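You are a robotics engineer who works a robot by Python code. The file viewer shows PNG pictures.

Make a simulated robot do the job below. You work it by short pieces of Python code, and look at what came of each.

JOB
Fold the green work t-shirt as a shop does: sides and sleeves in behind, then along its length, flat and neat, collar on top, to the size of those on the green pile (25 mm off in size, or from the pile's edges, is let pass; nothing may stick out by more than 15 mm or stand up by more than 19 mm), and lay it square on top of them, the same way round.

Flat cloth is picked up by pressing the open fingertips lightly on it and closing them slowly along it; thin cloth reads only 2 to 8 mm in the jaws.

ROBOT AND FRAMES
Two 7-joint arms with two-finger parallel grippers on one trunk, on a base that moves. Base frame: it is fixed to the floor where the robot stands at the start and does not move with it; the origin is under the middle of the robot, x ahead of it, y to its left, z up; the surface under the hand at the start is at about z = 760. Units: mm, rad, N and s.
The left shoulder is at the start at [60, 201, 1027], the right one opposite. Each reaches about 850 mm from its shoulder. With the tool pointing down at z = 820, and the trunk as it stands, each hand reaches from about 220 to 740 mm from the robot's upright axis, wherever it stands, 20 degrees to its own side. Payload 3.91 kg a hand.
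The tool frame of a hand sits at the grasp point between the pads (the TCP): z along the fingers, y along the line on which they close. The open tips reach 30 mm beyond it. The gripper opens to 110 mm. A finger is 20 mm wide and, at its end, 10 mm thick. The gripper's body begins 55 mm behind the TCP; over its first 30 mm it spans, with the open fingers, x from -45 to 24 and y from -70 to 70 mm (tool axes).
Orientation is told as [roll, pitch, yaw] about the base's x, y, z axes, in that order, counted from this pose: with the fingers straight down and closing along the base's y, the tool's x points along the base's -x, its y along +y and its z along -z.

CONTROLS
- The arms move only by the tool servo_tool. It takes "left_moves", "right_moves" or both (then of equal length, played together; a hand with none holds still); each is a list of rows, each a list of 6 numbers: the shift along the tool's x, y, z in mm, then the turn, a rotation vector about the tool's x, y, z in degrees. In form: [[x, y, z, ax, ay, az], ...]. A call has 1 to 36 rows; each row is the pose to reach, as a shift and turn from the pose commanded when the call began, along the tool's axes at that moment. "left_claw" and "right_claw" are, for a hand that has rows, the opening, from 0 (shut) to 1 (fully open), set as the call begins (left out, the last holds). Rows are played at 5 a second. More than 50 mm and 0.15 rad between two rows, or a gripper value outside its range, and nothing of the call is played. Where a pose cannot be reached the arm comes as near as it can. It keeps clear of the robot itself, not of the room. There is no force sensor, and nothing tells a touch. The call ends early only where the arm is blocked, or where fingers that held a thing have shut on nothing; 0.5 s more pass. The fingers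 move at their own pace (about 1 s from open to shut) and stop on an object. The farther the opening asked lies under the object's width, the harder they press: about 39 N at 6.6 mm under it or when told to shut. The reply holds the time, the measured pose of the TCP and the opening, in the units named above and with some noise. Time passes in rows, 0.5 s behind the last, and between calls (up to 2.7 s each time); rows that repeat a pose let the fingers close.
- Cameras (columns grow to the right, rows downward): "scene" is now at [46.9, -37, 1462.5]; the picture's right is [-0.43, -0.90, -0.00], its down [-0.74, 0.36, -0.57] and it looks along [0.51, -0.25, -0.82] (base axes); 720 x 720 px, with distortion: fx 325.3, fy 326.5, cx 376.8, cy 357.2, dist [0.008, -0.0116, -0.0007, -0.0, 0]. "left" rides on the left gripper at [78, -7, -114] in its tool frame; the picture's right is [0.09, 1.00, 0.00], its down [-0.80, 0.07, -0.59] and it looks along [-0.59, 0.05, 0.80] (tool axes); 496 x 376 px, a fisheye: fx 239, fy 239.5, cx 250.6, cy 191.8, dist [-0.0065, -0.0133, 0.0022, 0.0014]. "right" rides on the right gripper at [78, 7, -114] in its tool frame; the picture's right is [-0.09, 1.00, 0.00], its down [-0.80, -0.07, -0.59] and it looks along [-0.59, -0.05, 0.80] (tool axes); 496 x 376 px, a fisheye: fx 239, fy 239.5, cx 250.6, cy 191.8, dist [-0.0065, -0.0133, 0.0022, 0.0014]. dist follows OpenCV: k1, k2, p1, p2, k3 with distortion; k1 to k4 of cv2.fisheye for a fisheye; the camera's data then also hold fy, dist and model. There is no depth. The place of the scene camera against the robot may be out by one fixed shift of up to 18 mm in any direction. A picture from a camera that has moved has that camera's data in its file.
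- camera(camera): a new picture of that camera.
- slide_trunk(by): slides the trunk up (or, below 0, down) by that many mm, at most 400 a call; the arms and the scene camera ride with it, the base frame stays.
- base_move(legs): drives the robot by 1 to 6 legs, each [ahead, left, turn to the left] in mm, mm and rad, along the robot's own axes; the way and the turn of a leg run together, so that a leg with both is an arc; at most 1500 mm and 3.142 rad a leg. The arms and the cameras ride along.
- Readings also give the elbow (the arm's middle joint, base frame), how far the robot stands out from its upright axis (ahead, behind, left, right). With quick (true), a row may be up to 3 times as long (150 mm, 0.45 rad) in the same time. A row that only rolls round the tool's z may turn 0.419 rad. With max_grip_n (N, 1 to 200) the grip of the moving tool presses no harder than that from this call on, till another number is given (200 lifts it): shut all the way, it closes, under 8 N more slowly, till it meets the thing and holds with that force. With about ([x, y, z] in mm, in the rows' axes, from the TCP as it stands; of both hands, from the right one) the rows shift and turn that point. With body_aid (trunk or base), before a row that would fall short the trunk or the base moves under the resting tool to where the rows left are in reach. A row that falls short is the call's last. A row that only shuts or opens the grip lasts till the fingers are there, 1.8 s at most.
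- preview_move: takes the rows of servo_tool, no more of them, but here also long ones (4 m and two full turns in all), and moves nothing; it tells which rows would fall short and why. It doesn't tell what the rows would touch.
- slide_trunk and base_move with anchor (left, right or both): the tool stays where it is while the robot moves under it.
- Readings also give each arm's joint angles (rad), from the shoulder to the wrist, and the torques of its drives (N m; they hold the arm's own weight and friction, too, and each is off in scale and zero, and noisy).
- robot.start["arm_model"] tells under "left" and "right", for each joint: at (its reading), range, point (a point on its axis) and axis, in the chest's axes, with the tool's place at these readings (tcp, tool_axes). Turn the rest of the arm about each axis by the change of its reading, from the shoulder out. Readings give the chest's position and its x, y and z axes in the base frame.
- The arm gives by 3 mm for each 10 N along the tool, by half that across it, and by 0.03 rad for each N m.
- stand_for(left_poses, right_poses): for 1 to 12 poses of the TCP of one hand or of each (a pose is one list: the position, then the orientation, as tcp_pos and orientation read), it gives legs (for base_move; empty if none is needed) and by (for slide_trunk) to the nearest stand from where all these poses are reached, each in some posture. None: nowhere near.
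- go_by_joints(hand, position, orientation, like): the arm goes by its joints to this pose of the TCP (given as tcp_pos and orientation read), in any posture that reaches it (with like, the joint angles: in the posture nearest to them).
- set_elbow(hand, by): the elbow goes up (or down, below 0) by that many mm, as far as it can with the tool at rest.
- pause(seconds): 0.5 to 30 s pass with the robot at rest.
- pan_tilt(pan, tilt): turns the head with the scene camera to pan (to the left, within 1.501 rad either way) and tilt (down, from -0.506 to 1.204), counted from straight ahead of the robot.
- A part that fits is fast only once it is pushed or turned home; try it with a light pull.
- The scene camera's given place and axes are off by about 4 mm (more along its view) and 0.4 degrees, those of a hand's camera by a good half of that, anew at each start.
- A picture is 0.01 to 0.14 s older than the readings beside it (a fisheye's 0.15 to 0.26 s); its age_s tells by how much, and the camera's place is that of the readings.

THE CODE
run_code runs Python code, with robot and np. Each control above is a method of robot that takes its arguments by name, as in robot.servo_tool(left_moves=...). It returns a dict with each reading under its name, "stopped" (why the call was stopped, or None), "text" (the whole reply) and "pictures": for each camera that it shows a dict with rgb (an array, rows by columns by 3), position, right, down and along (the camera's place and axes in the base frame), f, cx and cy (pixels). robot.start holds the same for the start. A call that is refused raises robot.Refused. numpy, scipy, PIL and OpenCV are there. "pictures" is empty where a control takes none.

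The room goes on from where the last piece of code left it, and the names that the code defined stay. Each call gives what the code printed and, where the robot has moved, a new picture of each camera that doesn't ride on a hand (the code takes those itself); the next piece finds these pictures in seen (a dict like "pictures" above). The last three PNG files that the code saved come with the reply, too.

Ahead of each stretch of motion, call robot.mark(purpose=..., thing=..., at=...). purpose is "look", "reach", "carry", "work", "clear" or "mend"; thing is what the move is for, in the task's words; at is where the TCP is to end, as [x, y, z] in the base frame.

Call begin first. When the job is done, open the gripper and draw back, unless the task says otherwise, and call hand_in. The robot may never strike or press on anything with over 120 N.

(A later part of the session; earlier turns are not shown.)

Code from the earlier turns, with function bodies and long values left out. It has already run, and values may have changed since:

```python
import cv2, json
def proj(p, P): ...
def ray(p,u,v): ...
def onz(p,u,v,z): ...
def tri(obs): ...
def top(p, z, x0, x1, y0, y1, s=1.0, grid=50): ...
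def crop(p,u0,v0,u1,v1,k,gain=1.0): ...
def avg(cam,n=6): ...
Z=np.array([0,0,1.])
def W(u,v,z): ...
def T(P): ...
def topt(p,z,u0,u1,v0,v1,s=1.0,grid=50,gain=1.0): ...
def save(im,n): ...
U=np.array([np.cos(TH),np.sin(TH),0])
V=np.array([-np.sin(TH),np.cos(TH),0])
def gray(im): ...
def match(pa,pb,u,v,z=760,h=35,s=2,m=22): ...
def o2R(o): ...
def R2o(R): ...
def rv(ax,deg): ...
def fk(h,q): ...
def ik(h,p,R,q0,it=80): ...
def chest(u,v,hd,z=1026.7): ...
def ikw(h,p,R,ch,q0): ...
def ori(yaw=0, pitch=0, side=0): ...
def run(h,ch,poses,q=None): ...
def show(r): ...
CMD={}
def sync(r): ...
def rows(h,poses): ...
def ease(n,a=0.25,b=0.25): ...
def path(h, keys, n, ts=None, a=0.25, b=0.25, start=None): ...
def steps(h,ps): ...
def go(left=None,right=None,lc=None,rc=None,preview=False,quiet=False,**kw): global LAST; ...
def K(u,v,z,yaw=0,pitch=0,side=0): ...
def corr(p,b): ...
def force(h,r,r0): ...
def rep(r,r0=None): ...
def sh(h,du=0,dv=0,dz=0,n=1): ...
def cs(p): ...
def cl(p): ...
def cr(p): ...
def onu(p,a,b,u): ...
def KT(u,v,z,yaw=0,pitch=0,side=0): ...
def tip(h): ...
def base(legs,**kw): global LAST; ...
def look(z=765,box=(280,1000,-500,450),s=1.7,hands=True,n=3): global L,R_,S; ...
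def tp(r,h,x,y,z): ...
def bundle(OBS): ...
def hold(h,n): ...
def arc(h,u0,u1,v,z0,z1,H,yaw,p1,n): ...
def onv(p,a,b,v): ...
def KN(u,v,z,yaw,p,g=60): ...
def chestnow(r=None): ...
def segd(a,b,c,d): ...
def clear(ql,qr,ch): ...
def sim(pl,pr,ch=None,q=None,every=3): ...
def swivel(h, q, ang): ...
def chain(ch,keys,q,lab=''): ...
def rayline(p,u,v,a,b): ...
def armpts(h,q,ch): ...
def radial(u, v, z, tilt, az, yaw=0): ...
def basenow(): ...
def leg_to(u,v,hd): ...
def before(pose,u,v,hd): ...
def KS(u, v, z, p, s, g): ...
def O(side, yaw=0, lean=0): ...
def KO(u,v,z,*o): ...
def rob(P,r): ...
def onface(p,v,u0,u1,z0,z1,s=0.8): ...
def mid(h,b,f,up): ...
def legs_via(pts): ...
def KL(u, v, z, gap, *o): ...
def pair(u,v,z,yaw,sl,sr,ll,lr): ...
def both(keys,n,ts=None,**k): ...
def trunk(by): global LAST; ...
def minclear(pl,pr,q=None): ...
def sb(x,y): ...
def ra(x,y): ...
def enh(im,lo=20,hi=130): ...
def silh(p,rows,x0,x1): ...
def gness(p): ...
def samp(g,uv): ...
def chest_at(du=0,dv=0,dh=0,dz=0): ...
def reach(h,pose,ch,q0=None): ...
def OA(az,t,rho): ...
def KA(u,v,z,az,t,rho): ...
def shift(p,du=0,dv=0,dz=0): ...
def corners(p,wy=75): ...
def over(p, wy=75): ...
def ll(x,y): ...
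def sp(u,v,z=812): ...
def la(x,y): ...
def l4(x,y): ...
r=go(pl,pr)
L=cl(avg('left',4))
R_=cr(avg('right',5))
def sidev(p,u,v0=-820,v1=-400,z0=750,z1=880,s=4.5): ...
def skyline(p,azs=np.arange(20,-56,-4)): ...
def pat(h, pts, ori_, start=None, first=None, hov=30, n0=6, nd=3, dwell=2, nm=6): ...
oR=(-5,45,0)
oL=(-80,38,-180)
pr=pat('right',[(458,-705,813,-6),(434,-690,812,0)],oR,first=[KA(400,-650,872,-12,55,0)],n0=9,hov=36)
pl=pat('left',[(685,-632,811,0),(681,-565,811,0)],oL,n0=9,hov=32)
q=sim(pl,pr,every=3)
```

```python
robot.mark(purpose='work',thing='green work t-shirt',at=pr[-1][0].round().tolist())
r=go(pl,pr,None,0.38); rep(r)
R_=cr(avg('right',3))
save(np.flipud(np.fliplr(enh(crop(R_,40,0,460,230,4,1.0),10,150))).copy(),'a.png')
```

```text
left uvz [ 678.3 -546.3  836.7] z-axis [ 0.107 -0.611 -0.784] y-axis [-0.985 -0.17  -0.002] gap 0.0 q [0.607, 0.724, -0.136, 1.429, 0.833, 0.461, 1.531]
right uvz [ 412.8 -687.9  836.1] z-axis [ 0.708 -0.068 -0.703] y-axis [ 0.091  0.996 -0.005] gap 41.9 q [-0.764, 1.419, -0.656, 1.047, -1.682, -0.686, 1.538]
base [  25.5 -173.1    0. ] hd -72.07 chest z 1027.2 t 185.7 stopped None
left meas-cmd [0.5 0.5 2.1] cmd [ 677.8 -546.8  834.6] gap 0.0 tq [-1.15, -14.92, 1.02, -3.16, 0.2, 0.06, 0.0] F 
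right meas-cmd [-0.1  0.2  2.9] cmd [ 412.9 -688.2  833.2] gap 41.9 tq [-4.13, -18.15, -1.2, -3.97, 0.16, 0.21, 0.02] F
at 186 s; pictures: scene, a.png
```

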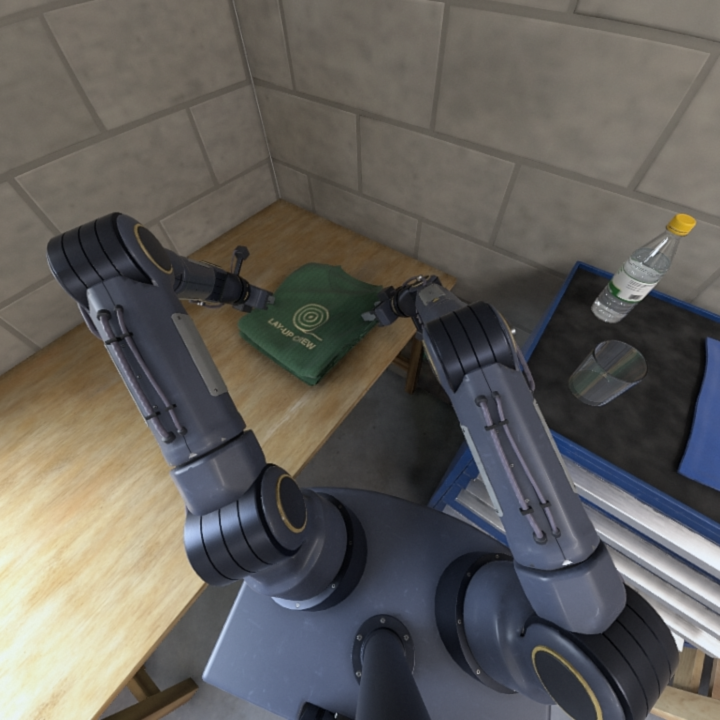

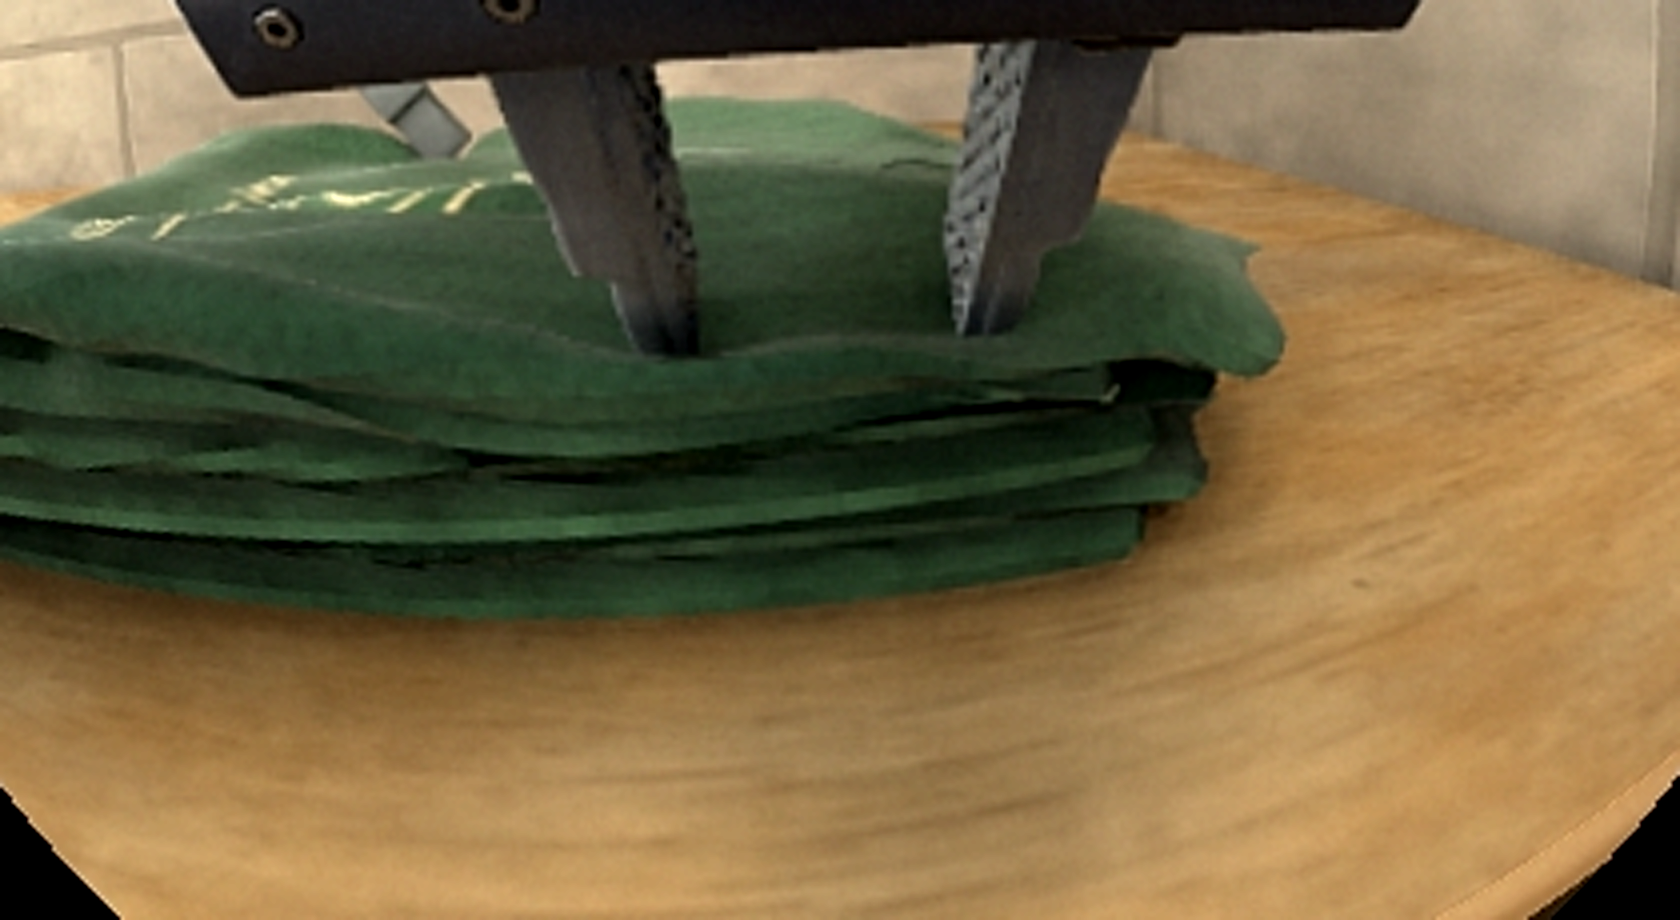

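```python
def hops(h,pts,ori_,hov=32,n=9,dwell=2):
    out=[]; cur=CMD[h]
    for (u,v,z,du) in pts:
        top=KA(u,v,z+hov,*ori_); bot=KA(u+du,v,z,*ori_)
        up=shift(cur,0,0,hov*0.85); mid=((up[0]+top[0])/2+6*Z,top[1])
        out+=path(h,[up,mid,shift(top,0,0,-hov*0.15),bot],n,start=cur,a=0.2,b=0.3)+[bot]*dwell; cur=bot
    return out
pr=hops('right',[(432,-590,812,0),(436,-520,812,0)],oR)
pl=hops('left',[(679,-505,811,0)],oL)
pl+=path('left',[shift(pl[-1],0,3,35),KA(660,-470,900,-80,45,-180)],11,[0,0.35,1],start=pl[-1],a=0.25,b=0.3)
pr+=path('right',[shift(pr[-1],-3,0,32),KA(380,-570,860,-25,73,0)],11,[0,0.3,1],start=pr[-1],a=0.2,b=0.3)
pl+=[pl[-1]]*(len(pr)-len(pl))
print(len(pl),steps('left',pl),steps('right',pr),minclear(pl,pr)); q=sim(pl,pr,every=4)
print([T(s_[1]).round().tolist() for s_ in armpts('right',q[1],chestnow())[:2]],[over(p) for p in pr[-11::2]])
```

```text
33 (np.float64(20.93355968418082), 0.02356846831726129) (np.float64(29.28910765965648), 0.10364001307397089) (np.float64(118.0), np.float64(0.3))
3 [ 677. -522.  870.] [ 412. -645.  869.] err 0 0 clear 219 (0, 0) [ 0.59  0.62 -0.18  1.49  0.8   0.51  1.56] [-0.87  1.31 -0.65  1.21 -1.67 -0.66  1.53]
7 [ 676. -487.  839.] [ 411. -588.  839.] err 0 0 clear 210 (3, 3) [ 0.73  0.63 -0.09  1.56  0.89  0.47  1.38] [-0.93  1.3  -0.55  1.38 -1.48 -0.53  1.31]
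11 [ 676. -487.  837.] [ 411. -588.  840.] err 0 0 clear 210 (3, 3) [ 0.73  0.64 -0.09  1.56  0.89  0.47  1.37] [-0.94  1.29 -0.55  1.38 -1.49 -0.53  1.31]
15 [ 675. -482.  879.] [ 414. -537.  867.] err 0 0 clear 192 (3, 3) [ 0.7   0.54 -0.13  1.59  0.85  0.53  1.44] [-1.05  1.21 -0.53  1.5  -1.45 -0.47  1.32]
19 [ 660. -455.  916.] [ 415. -518.  833.] err 0 0 clear 180 (0, 1) [ 0.8   0.41 -0.06  1.71  0.96  0.56  1.29] [-1.06  1.27 -0.5   1.53 -1.24 -0.45  1.14]
23 [ 656. -449.  921.] [ 414. -518.  849.] err 0 0 clear 184 (0, 1) [ 0.82  0.38 -0.04  1.74  0.99  0.57  1.25] [-1.07  1.23 -0.5   1.54 -1.3  -0.44  1.19]
27 [ 656. -449.  921.] [ 398. -527.  868.] err 0 0 clear 159 (0, 1) [ 0.82  0.38 -0.04  1.74  0.99  0.57  1.25] [-1.19  1.25 -0.63  1.71 -0.63 -0.61  0.74]
31 [ 656. -449.  921.] [ 356. -556.  869.] err 0 0 clear 119 (0, 0) [ 0.82  0.38 -0.04  1.74  0.99  0.57  1.25] [-1.25  1.39 -0.72  1.88 -0.11 -0.99  0.57]
32 [ 656. -449.  921.] [ 354. -558.  869.] err 0 0 clear 118 (0, 0) [ 0.82  0.38 -0.04  1.74  0.99  0.57  1.25] [-1.25  1.4  -0.72  1.88 -0.1  -1.    0.56]
[[150.0, -308.0, 1191.0], [176.0, -475.0, 929.0]] [(898, 841), (923, 866), (935, 853), (None, 832), (None, 813), (None, 807)]
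at 186 s; pictures: none, as the robot has not moved
```

```python
robot.mark(purpose='work',thing='green work t-shirt',at=pr[20][0].round().tolist())
r=go(pl,pr); rep(r)
look(z=818,box=(330,780,-880,-330),s=2.6,hands=False)
L=cl(avg('left',4));R_=cr(avg('right',5))
skyline(R_)
save(sidev(R_,418),'a.png')
save(topt(L,818,380,760,-830,-430,3,gain=1.5),'b.png')
print(T(L['position']),T(R_['position']))
```

```text
left uvz [ 656.5 -448.4  920.6] z-axis [ 0.125 -0.697 -0.706] y-axis [-0.985 -0.175 -0.001] gap 0.0 q [0.824, 0.382, -0.051, 1.74, 1.002, 0.571, 1.237]
right uvz [ 353.9 -557.7  868.6] z-axis [ 0.867 -0.403 -0.294] y-axis [ 0.421  0.907 -0.004] gap 41.9 q [-1.258, 1.403, -0.73, 1.887, -0.094, -1.005, 0.572]
base [  25.5 -173.1    0. ] hd -72.07 chest z 1028.0 t 193.6 stopped None
left meas-cmd [ 0.2  0.7 -0.6] cmd [ 656.3 -449.1  921.2] gap 0.0 tq [-0.36, -14.53, 1.3, -3.96, 0.65, 0.18, -0.07] F 
right meas-cmd [-0.1  0.2 -0.2] cmd [ 354.  -557.9  868.8] gap 41.9 tq [-2.89, -17.47, -3.45, -1.72, 0.44, -0.75, 0.0] F 
16 (425,-443) 822 | (480,-428) 820
12 (425,-457) 826 | (480,-446) 825 | (560,-429) 824
8 (425,-471) 825 | (480,-463) 824 | (560,-452) 822 | (690,-434) 819
4 (425,-484) 827 | (480,-481) 827 | (560,-475) 826 | (690,-466) 825
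0 (425,-498) 821 | (480,-498) 818 | (560,-498) 814 | (690,-498) 808
-4 (425,-511) 830 | (480,-515) 830 | (560,-520) 831 | (690,-529) 831
-8 (425,-524) 829 | (480,-532) 830 | (560,-543) 830 | (690,-561) 830
-12 (425,-538) 830 | (480,-549) 830 | (560,-566) 830 | (690,-594) 831
-16 (425,-552) 828 | (480,-568) 828 | (560,-590) 828 | (690,-628) 827
-20 (425,-566) 829 | (480,-586) 829 | (560,-615) 829 | (690,-663) 828
-24 (425,-582) 827 | (480,-606) 827 | (560,-642) 826 | (690,-700) 825
-28 (425,-598) 827 | (480,-627) 827 | (560,-670) 826 | (690,-739) 824
-32 (425,-616) 827 | (480,-650) 826 | (560,-700) 825 | (690,-781) 823
-36 (425,-635) 827 | (480,-675) 826 | (560,-733) 825
-40 (425,-656) 826 | (480,-702) 825 | (560,-769) 824
-44 (425,-680) 825 | (480,-733) 824
-48 (425,-707) 821 | (480,-768) 819
-52 (425,-739) 819
[ 655.1837684  -418.2533498  1056.96686885] [ 236.17413316 -498.12634927  829.29652084]
at 194 s; pictures: scene, c.png, a.png, b.png
```

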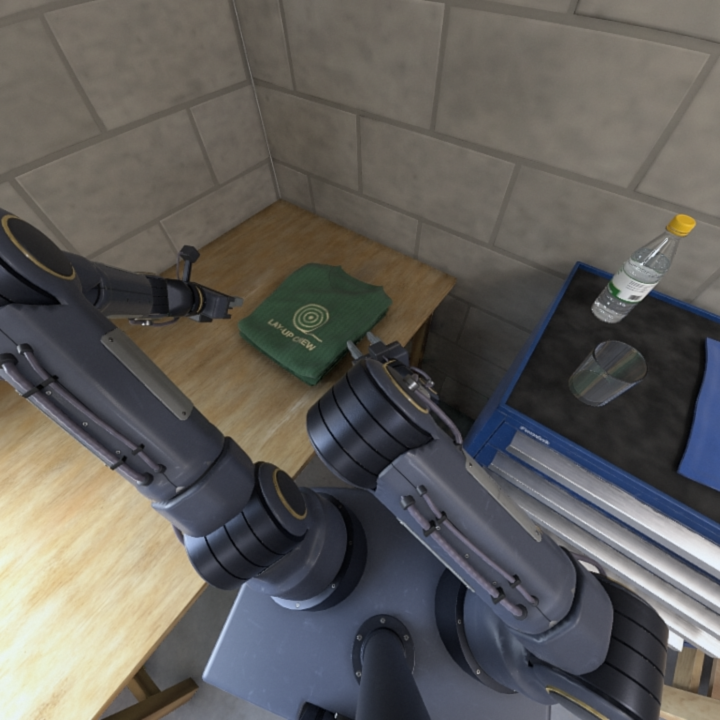

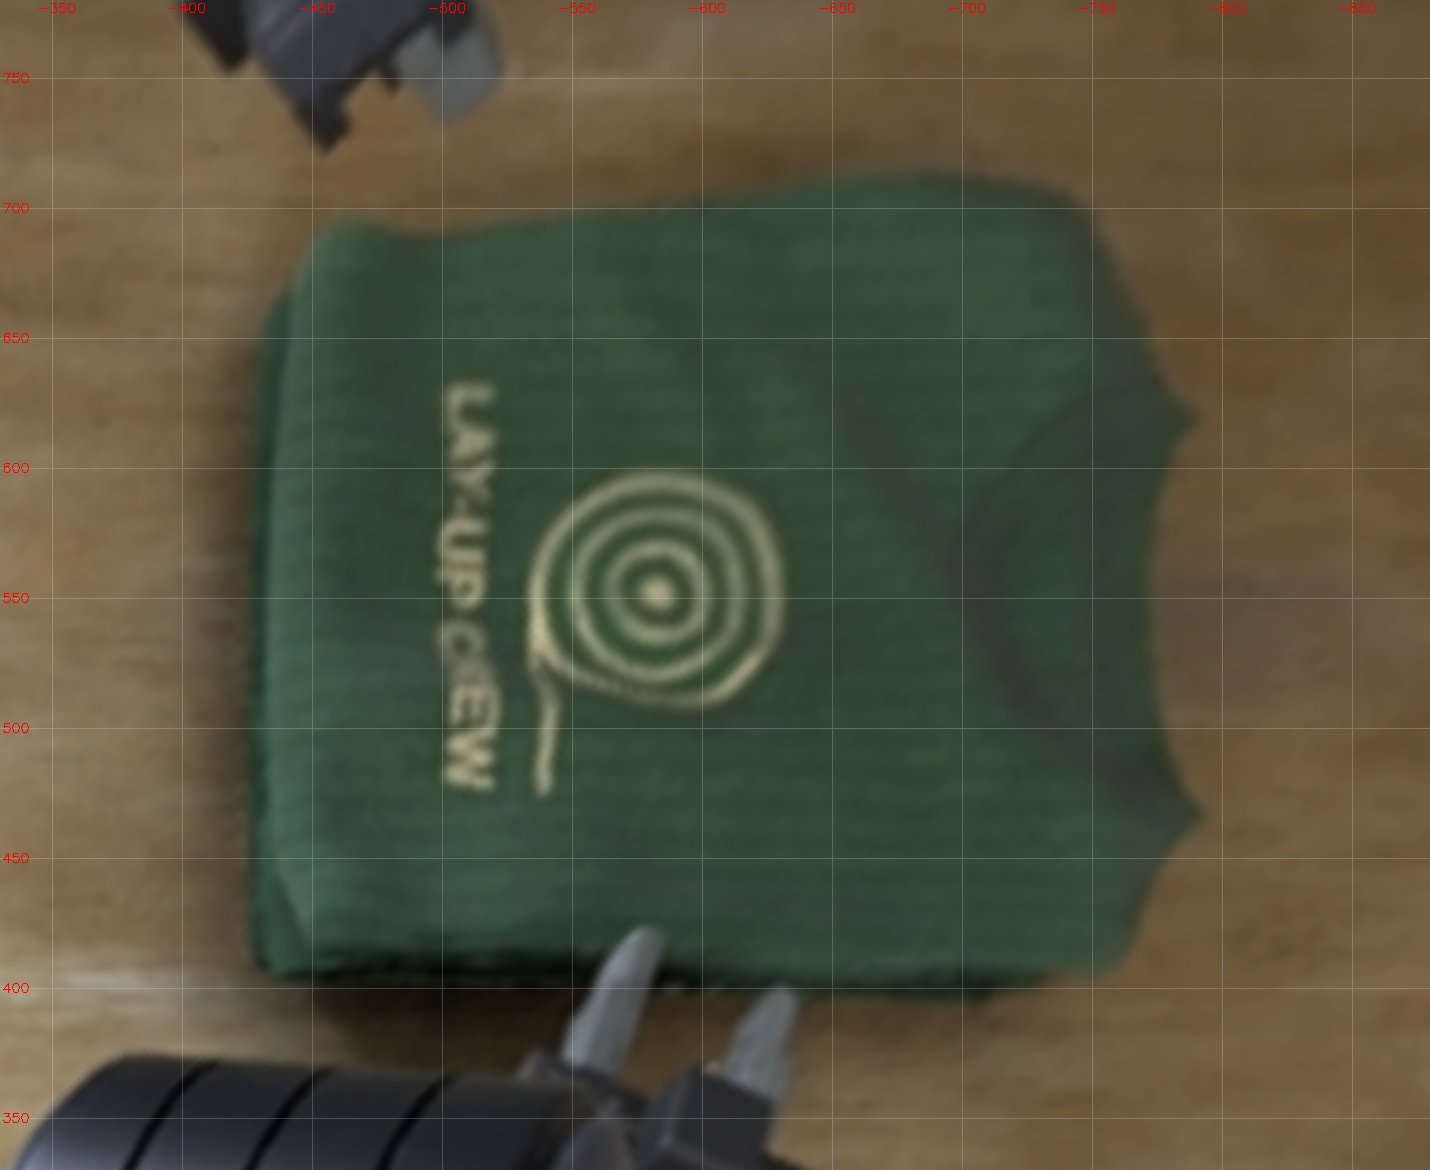

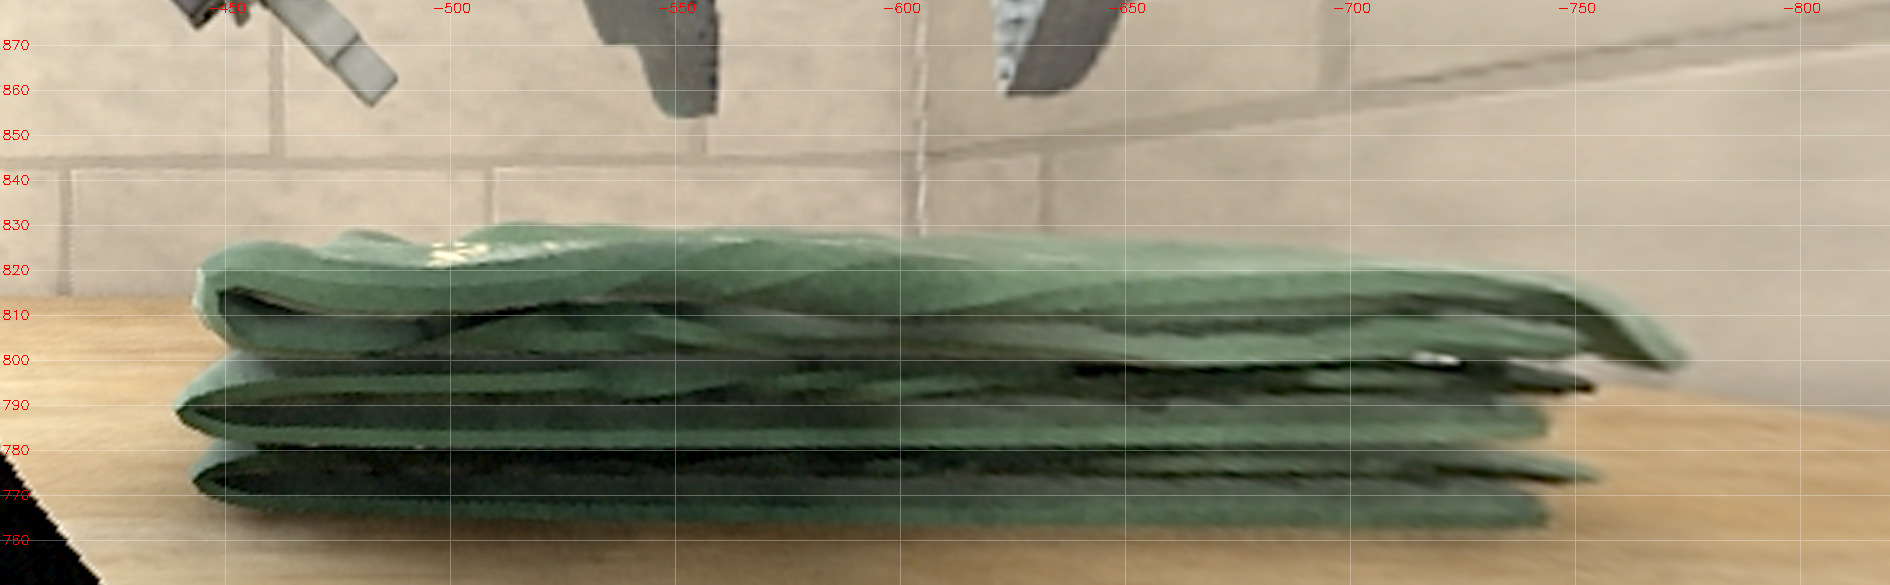

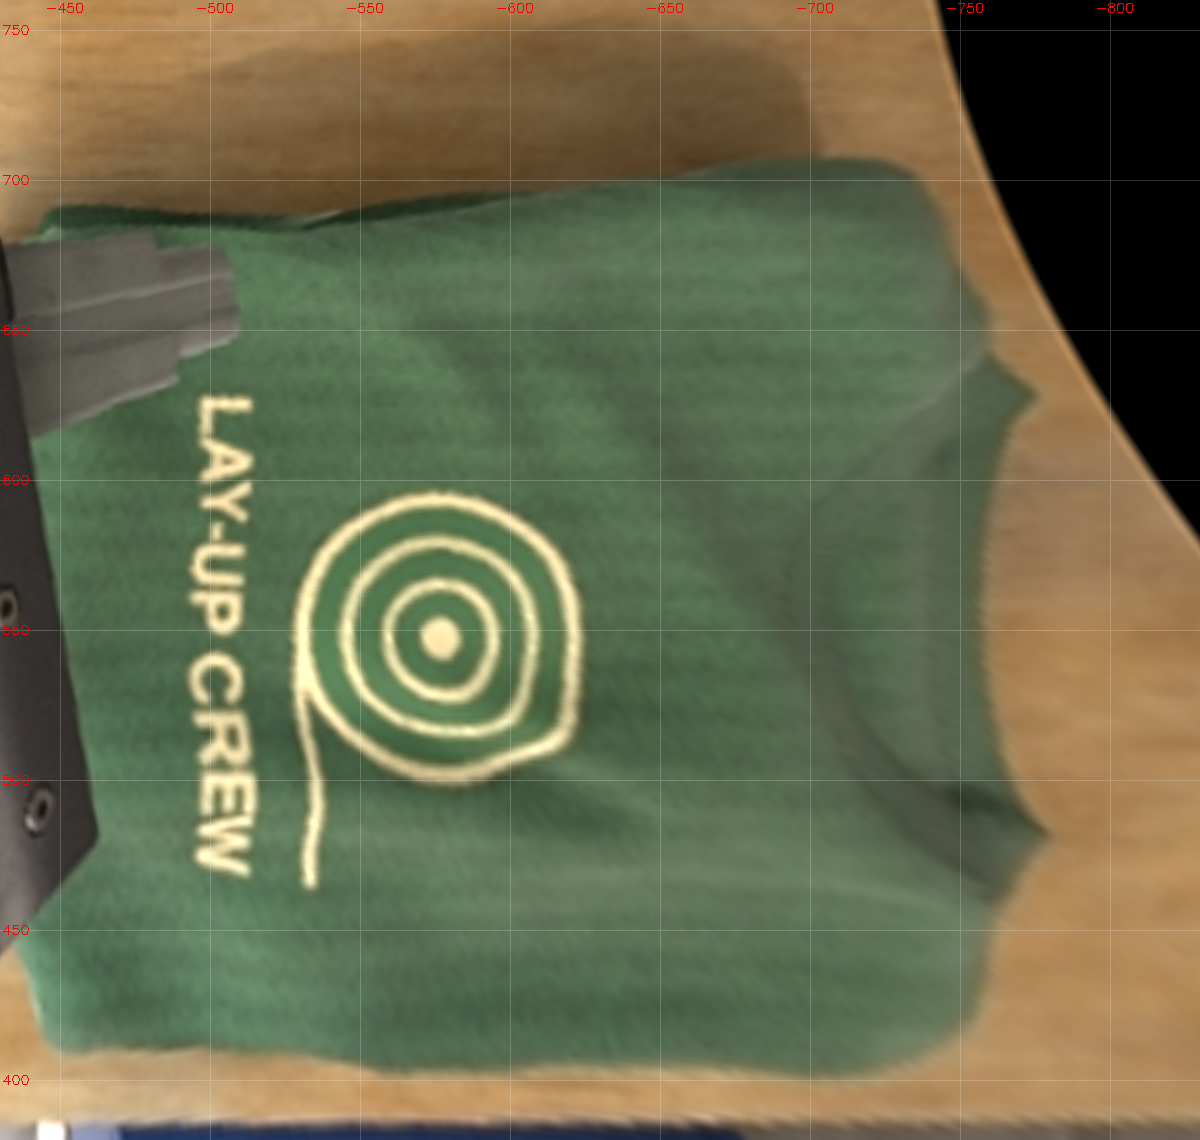

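```python
pl=path('left',[KA(730,-610,875,-80,44,-181),KA(742,-706,820,-83,43,-182),KA(730,-720,808,-85,43,-182),KA(674,-720,808.5,-85,43,-182)],22,[0,0.3,0.56,0.66,1],a=0.15,b=0.2)
pl+=[pl[-1]]
pl+=path('left',[KA(715,-720,809,-85,43,-182),KA(730,-720,838,-82,41,-181),KA(712,-722,868,-79,39,-180)],11,[0,0.45,0.73,1],start=pl[-1],a=0.25,b=0.3)
print(len(pl),steps('left',pl),minclear(pl,hold('right',len(pl))),min(over(p)[0] or 999 for p in pl))
robot.mark(purpose='mend',thing='green work t-shirt',at=pl[21][0].round().tolist())
r=go(pl,None); rep(r)
look(z=818,box=(330,780,-880,-330),s=2.6,hands=False)
L=cl(avg('left',4));R_=cr(avg('right',5))
skyline(R_,np.arange(-12,-40,-2))
save(np.hstack([enh(crop(L,150,40,496,260,2.8,1.0),10,150),topt(L,818,560,765.4,-830,-630,3,gain=1.5)[:616]]),'b.png')
print(T(L['position']),T(R_['position']))
```

```text
34 (np.float64(30.38397984625276), 0.024371349649538354) (np.float64(104.0), np.float64(0.3)) 839
left uvz [ 708.5 -702.8  891.6] z-axis [ 0.118 -0.621 -0.775] y-axis [-0.982 -0.19   0.003] gap 0.0 q [0.337, 1.028, -0.396, 0.749, 0.646, 0.744, 2.129]
right uvz [ 354.  -557.7  868.9] z-axis [ 0.866 -0.403 -0.295] y-axis [ 0.421  0.907 -0.004] gap 41.9 q [-1.262, 1.401, -0.73, 1.888, -0.094, -1.004, 0.572]
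base [  25.5 -173.1    0. ] hd -72.07 chest z 1028.0 t 200.8 stopped None
left meas-cmd [0.1 0.7 0.3] cmd [ 708.4 -703.5  891.3] gap 0.0 tq [-3.68, -20.18, -0.35, -6.29, 0.59, -0.4, 0.0] F 
right meas-cmd [0.  0.1 0.1] cmd [ 354.  -557.9  868.8] gap 41.9 tq [-2.91, -17.11, -3.03, -1.97, 0.51, -0.84, -0.01] F 
-12 (425,-538) 832 | (480,-549) 832 | (560,-566) 833 | (690,-594) 835
-14 (425,-545) 831 | (480,-558) 832 | (560,-578) 832 | (690,-611) 833
-16 (425,-552) 857 | (480,-567) 865 | (560,-590) 877 | (690,-628) 896
-18 (425,-559) 832 | (480,-577) 833 | (560,-603) 834 | (690,-645) 836
-20 (425,-566) 833 | (480,-586) 834 | (560,-615) 835 | (690,-663) 838
-22 (425,-574) 834 | (480,-596) 835 | (560,-628) 837 | (690,-681) 840
-24 (425,-582) 835 | (480,-606) 837 | (560,-642) 839 | (690,-700) 843
-26 (425,-590) 835 | (480,-616) 837 | (560,-655) 839 | (690,-719) 843
-28 (425,-598) 834 | (480,-627) 835 | (560,-670) 837 | (690,-739) 840
-30 (425,-607) 832 | (480,-638) 832 | (560,-684) 833 | (690,-760) 835
-32 (425,-616) 828 | (480,-650) 827 | (560,-700) 826 | (690,-781) 825
-34 (425,-625) 827 | (480,-662) 827 | (560,-716) 826
-36 (425,-635) 827 | (480,-675) 827 | (560,-733) 826
-38 (425,-645) 827 | (480,-688) 826 | (560,-751) 825
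[ 709.88548833 -686.13413121 1030.08646603] [ 236.2667352  -498.08731506  829.6962813 ]
at 201 s; pictures: scene, c.png, b.png
```

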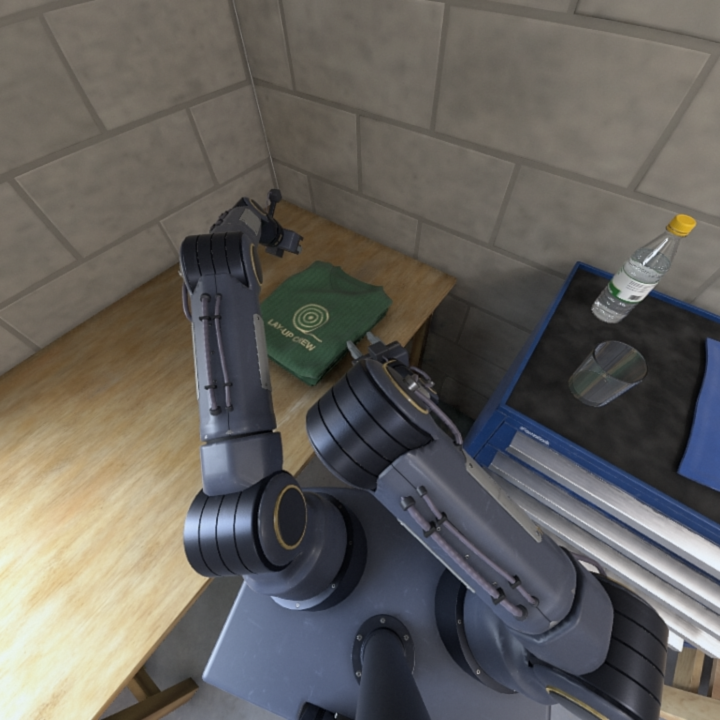

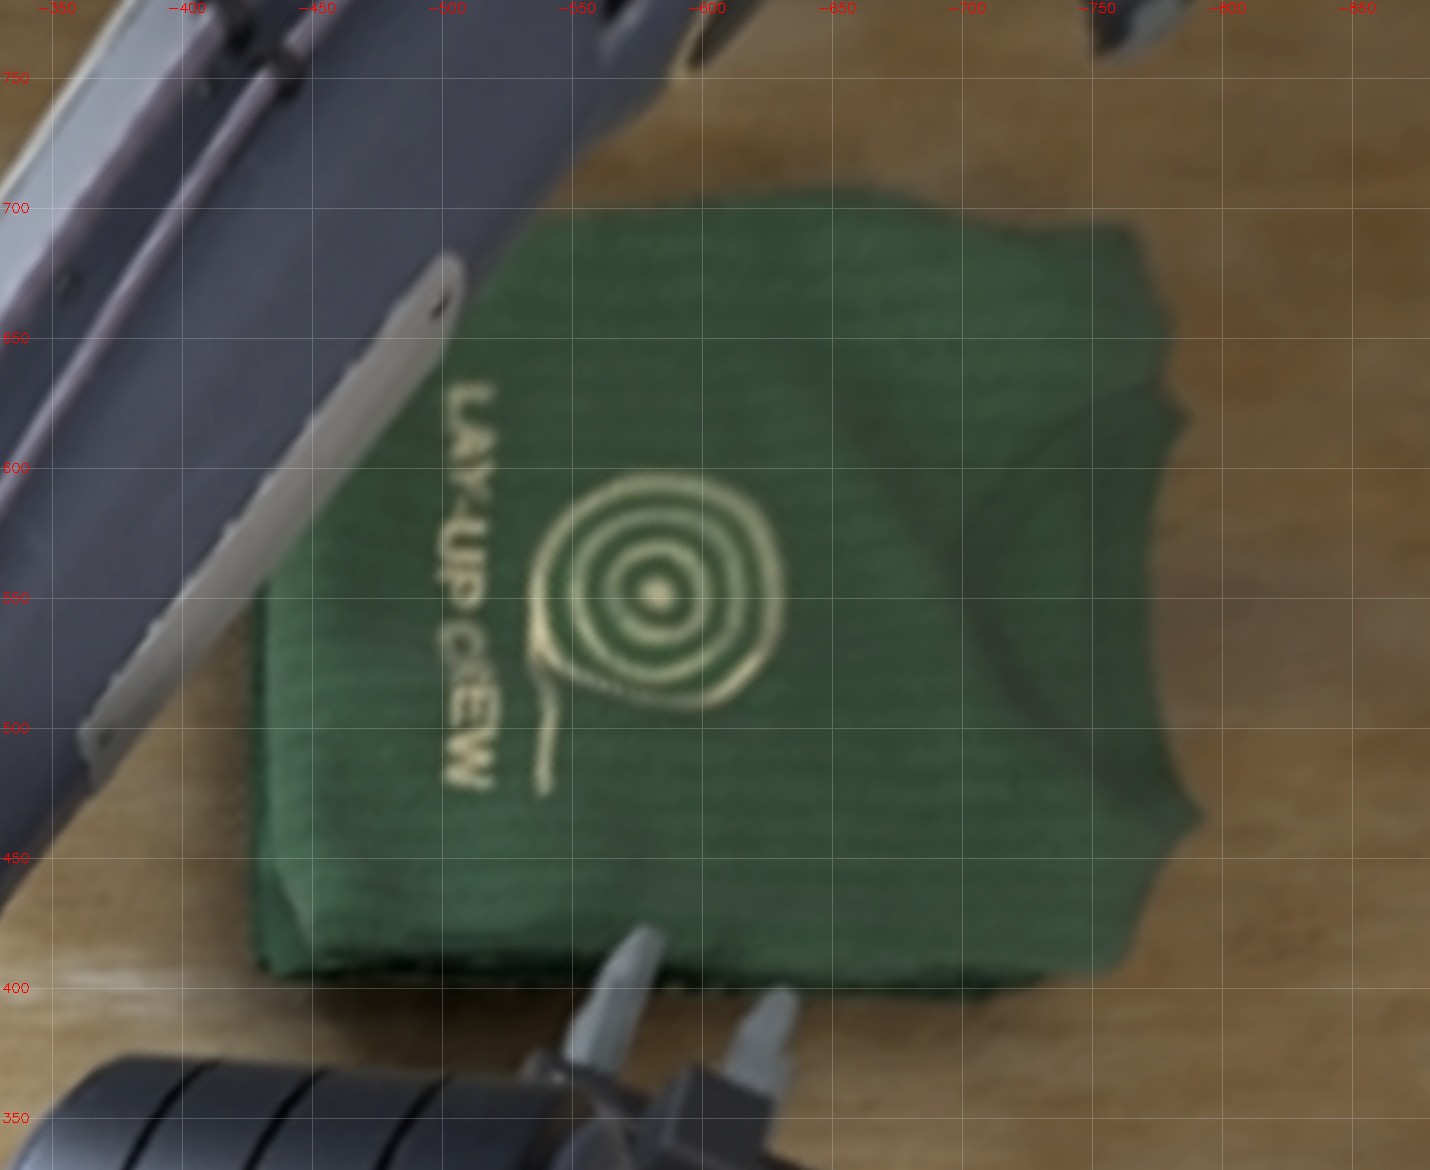

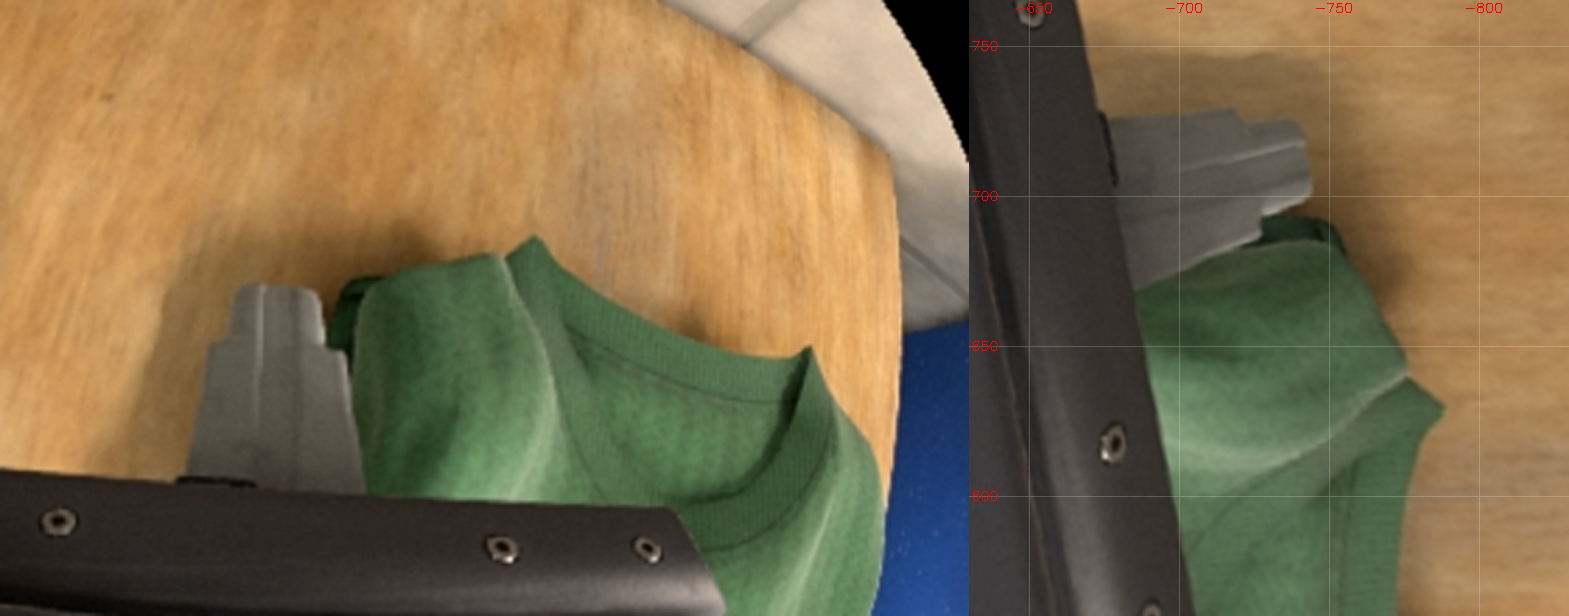

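```python
oL=(-79,38,-180)
pl=path('left',[KA(660,-716,868,*oL),KA(637,-714,846,*oL),KA(643,-714,813,*oL)],10,[0,0.4,0.68,1],a=0.2,b=0.35); pl+=[pl[-1]]*2
pl+=path('left',[shift(pl[-1],2,2,28),KA(675,-660,868,-80,39,-180)],8,[0,0.35,1],start=pl[-1],a=0.25,b=0.3)
print(len(pl),steps('left',pl))
robot.mark(purpose='work',thing='green work t-shirt',at=pl[10][0].round().tolist())
r=go(pl,None); rep(r)
look(z=818,box=(330,780,-880,-330),s=2.6,hands=False)
L=cl(avg('left',4));R_=cr(avg('right',5))
skyline(R_,np.arange(-12,-40,-2))
save(np.hstack([enh(crop(L,150,40,496,260,2.8,1.0),10,150),topt(L,818,560,765.4,-830,-630,3,gain=1.5)[:616]]),'b.png')
save(sidev(R_,418),'a.png')
print(T(L['position']),T(R_['position']))
```

```text
20 (np.float64(20.534994666571897), 0.006547089216586769)
left uvz [ 671.7 -640.6  891.2] z-axis [ 0.11  -0.618 -0.778] y-axis [-0.984 -0.175  0.   ] gap 0.0 q [0.344, 0.796, -0.309, 1.19, 0.688, 0.562, 1.915]
right uvz [ 353.9 -557.8  868.9] z-axis [ 0.866 -0.403 -0.295] y-axis [ 0.421  0.907 -0.004] gap 41.9 q [-1.26, 1.401, -0.73, 1.888, -0.094, -1.004, 0.572]
base [  25.5 -173.1    0. ] hd -72.07 chest z 1027.9 t 205.1 stopped None
left meas-cmd [-0.   0.8 -0.1] cmd [ 671.7 -641.4  891.3] gap 0.0 tq [-3.47, -17.9, 0.03, -5.43, 0.58, -0.25, -0.02] F 
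right meas-cmd [-0.1  0.1  0.1] cmd [ 354.  -557.9  868.8] gap 41.9 tq [-2.68, -17.01, -3.16, -2.02, 0.54, -0.81, 0.0] F 
-12 (425,-538) 831 | (480,-550) 831 | (560,-567) 832 | (690,-594) 833
-14 (425,-545) 831 | (480,-559) 831 | (560,-578) 831 | (690,-611) 832
-16 (425,-552) 857 | (480,-568) 865 | (560,-591) 877 | (690,-628) 896
-18 (425,-559) 854 | (480,-577) 862 | (560,-603) 872 | (690,-645) 889
-20 (425,-566) 830 | (480,-586) 831 | (560,-616) 831 | (690,-663) 831
-22 (425,-574) 830 | (480,-596) 830 | (560,-629) 830 | (690,-681) 831
-24 (425,-582) 829 | (480,-606) 829 | (560,-642) 829 | (690,-700) 829
-26 (425,-590) 829 | (480,-617) 829 | (560,-656) 829 | (690,-719) 829
-28 (425,-598) 828 | (480,-627) 828 | (560,-670) 827 | (690,-739) 827
-30 (425,-607) 827 | (480,-638) 826 | (560,-685) 825 | (690,-760) 823
-32 (425,-616) 826 | (480,-650) 825 | (560,-700) 824 | (690,-781) 822
-34 (425,-625) 828 | (480,-662) 827 | (560,-716) 826
-36 (425,-635) 827 | (480,-675) 826 | (560,-733) 825
-38 (425,-645) 826 | (480,-688) 825 | (560,-751) 824
[ 672.98167734 -624.99085944 1029.79617706] [ 236.21361907 -498.2184879   829.69603227]
at 205 s; pictures: scene, c.png, b.png, a.png
```

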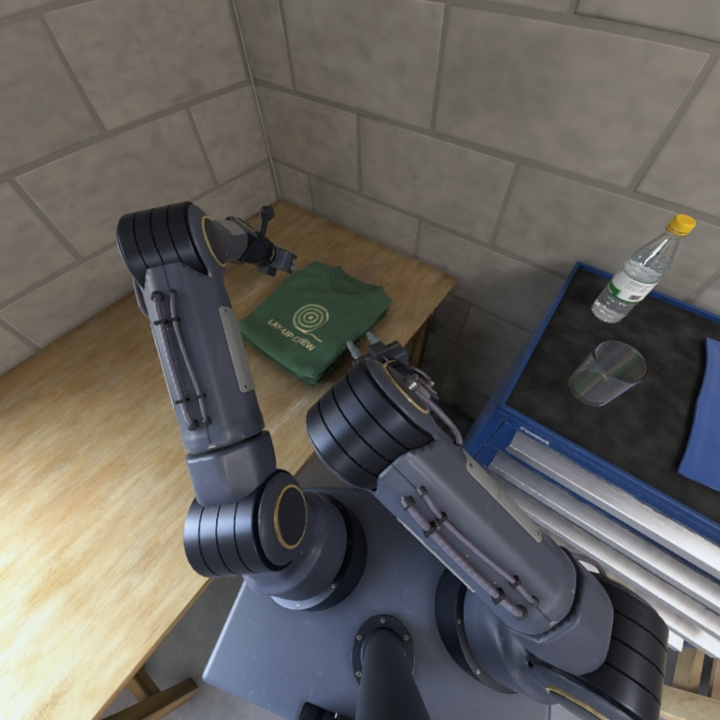

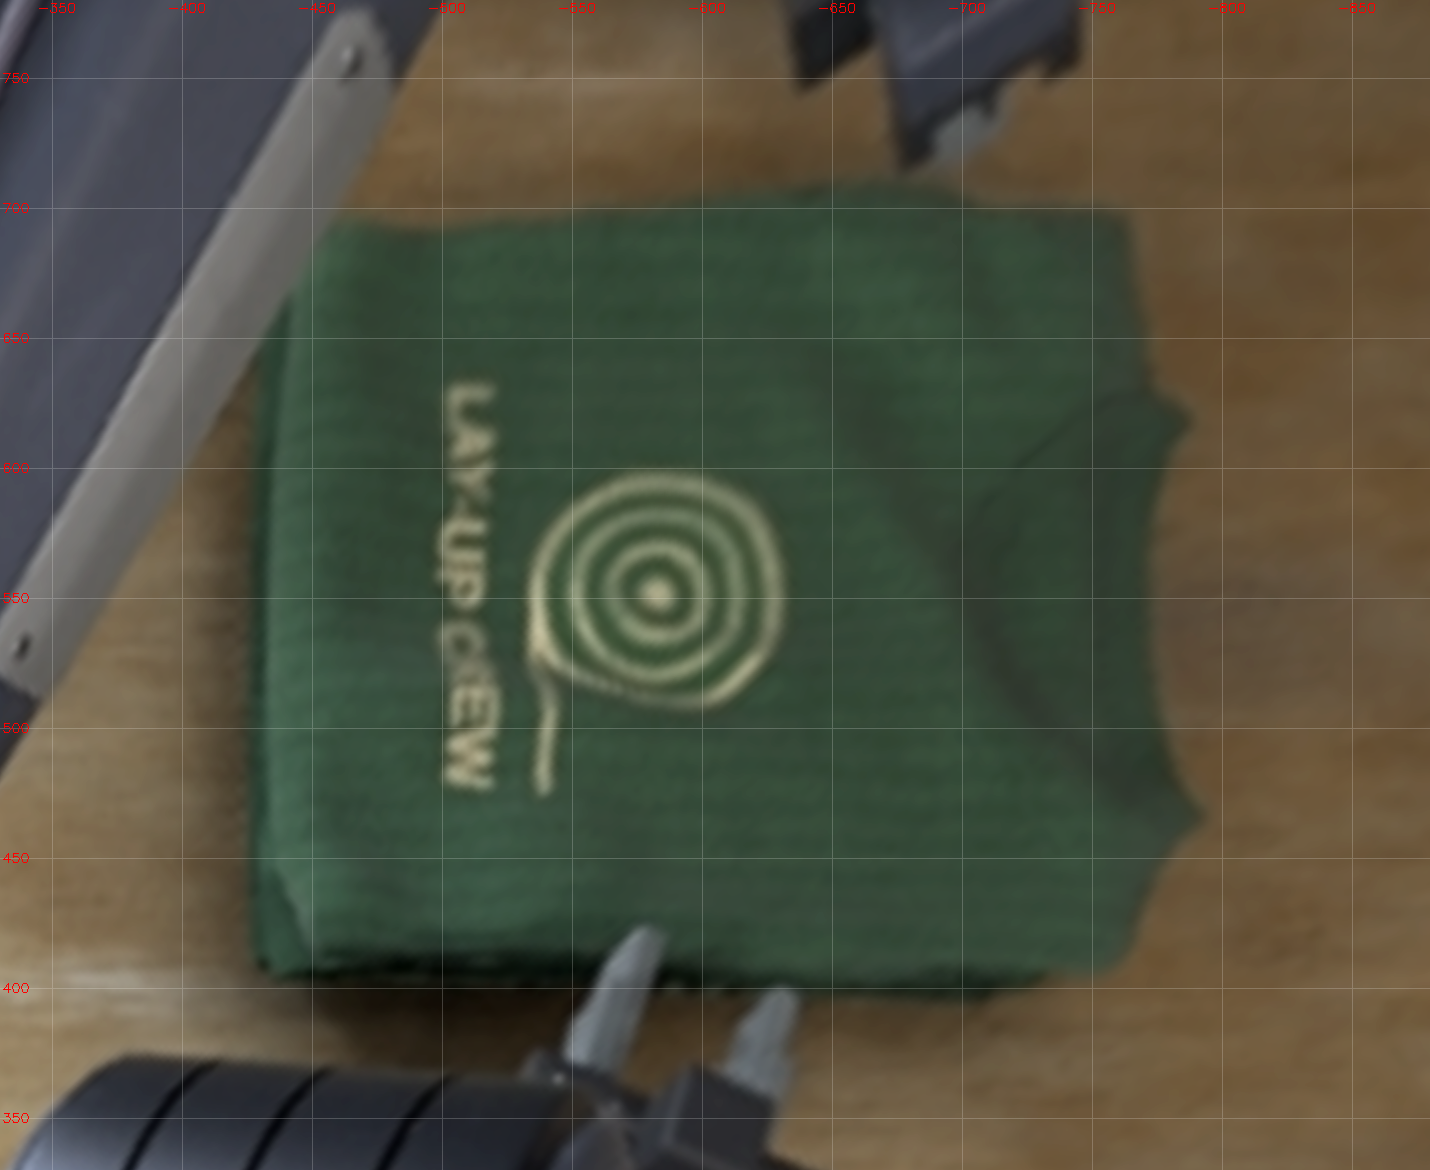

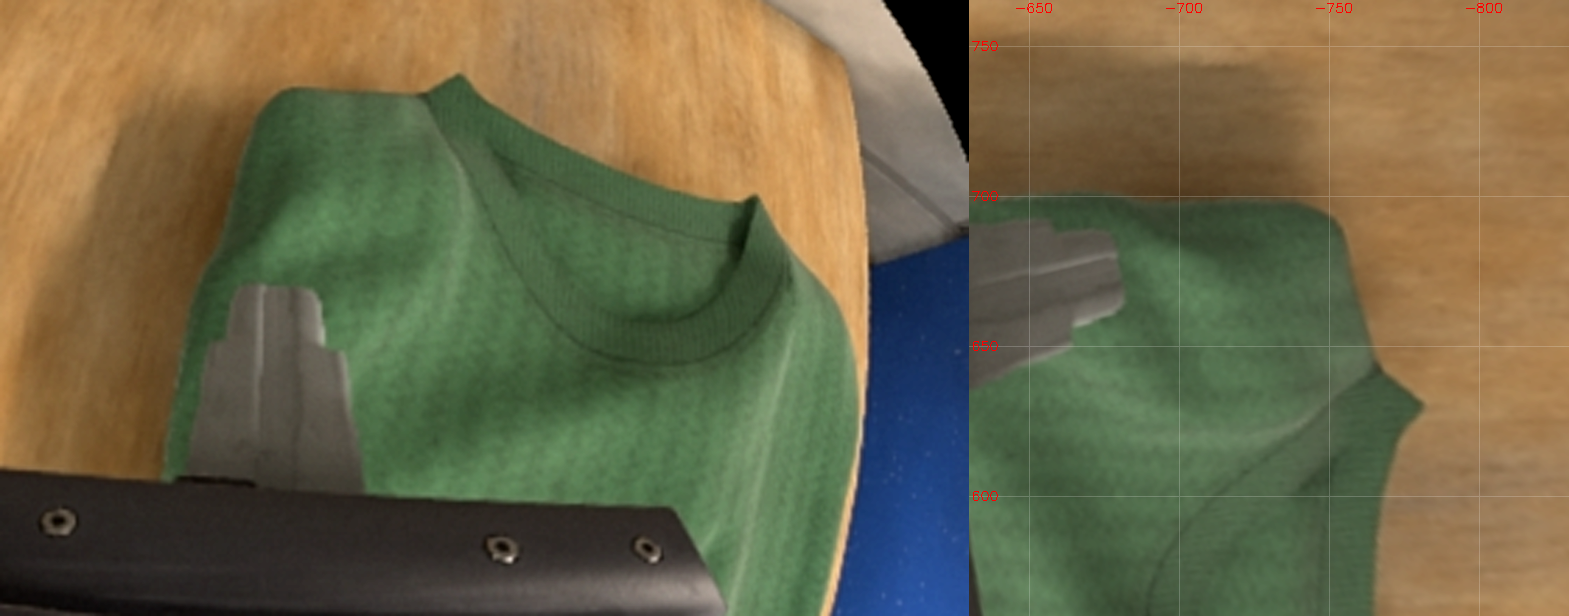

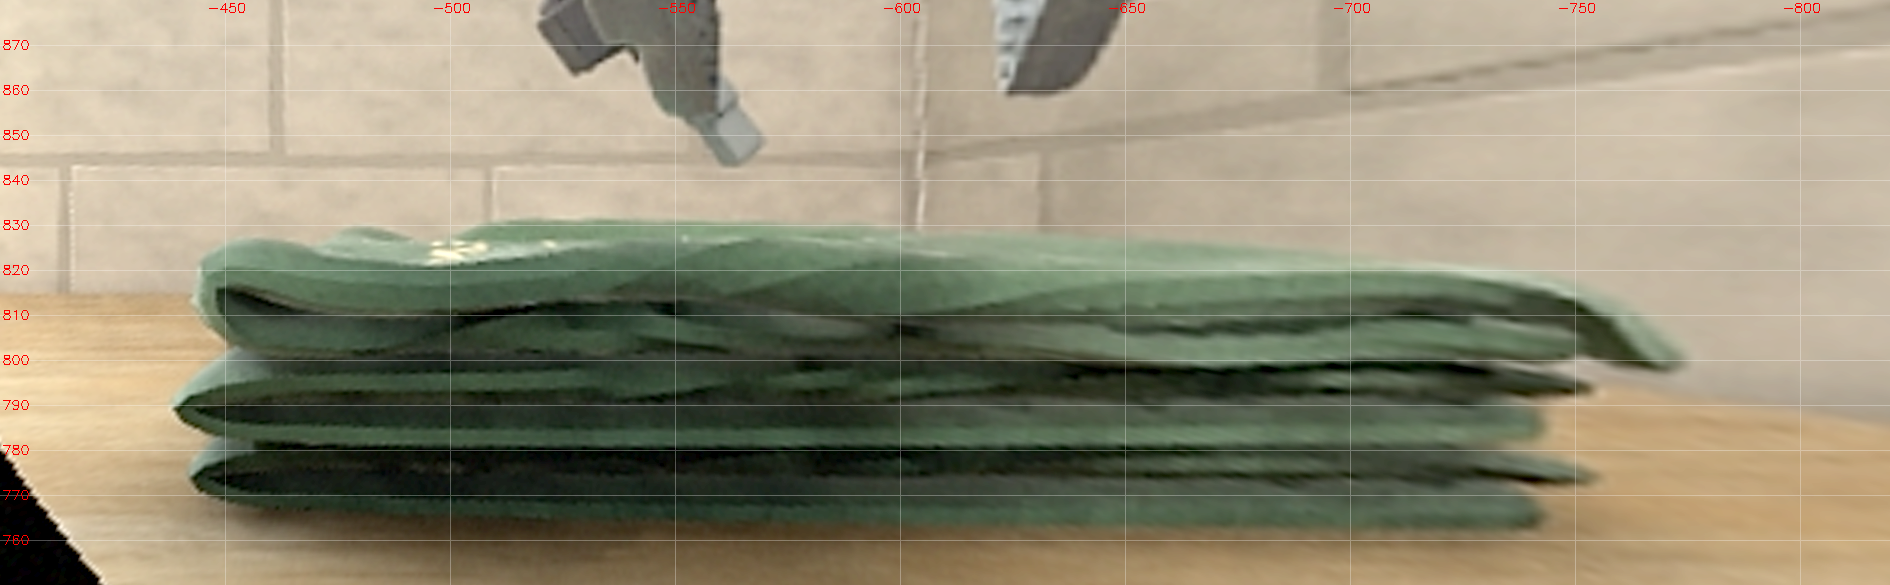

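```python
pl=path('left',[KA(590,-590,925,-82,38,-180),KA(470,-500,965,-85,38,-180)],14,[0,0.45,1],a=0.25,b=0.3)
print(steps('left',pl),minclear(pl,hold('right',14))); q=sim(pl,hold('right',14),every=4)
print([T(s_[1]).round().tolist() for s_ in armpts('left',q[0],chestnow())[:2]])
go(pl,None,preview=True)
```

```text
(np.float64(27.726946660668098), 0.009379288411971342) (np.float64(90.0), np.float64(0.2))
3 [ 632. -608.  923.] [ 354. -558.  869.] err 0 0 clear 96 (0, 0) [ 0.29  0.62 -0.31  1.42  0.67  0.51  1.89] [-1.25  1.4  -0.73  1.88 -0.09 -1.01  0.58]
7 [ 553. -545.  963.] [ 354. -558.  869.] err 0 0 clear 90 (0, 0) [ 0.16  0.32 -0.36  1.8   0.59  0.43  1.9 ] [-1.25  1.4  -0.73  1.88 -0.09 -1.01  0.58]
11 [ 479. -489.  986.] [ 354. -558.  869.] err 0 0 clear 98 (0, 0) [-0.02  0.06 -0.42  2.09  0.36  0.36  2.1 ] [-1.25  1.4  -0.73  1.88 -0.09 -1.01  0.58]
13 [ 468. -482.  989.] [ 354. -558.  869.] err 0 0 clear 100 (0, 0) [-0.04  0.02 -0.42  2.13  0.3   0.35  2.16] [-1.25  1.4  -0.73  1.88 -0.09 -1.01  0.58]
[[349.0, -137.0, 1345.0], [457.0, -356.0, 1150.0]]
left 14 max step [2.7727e+01 9.0000e-03]
every row is in reach
at 205 s; pictures: scene
```

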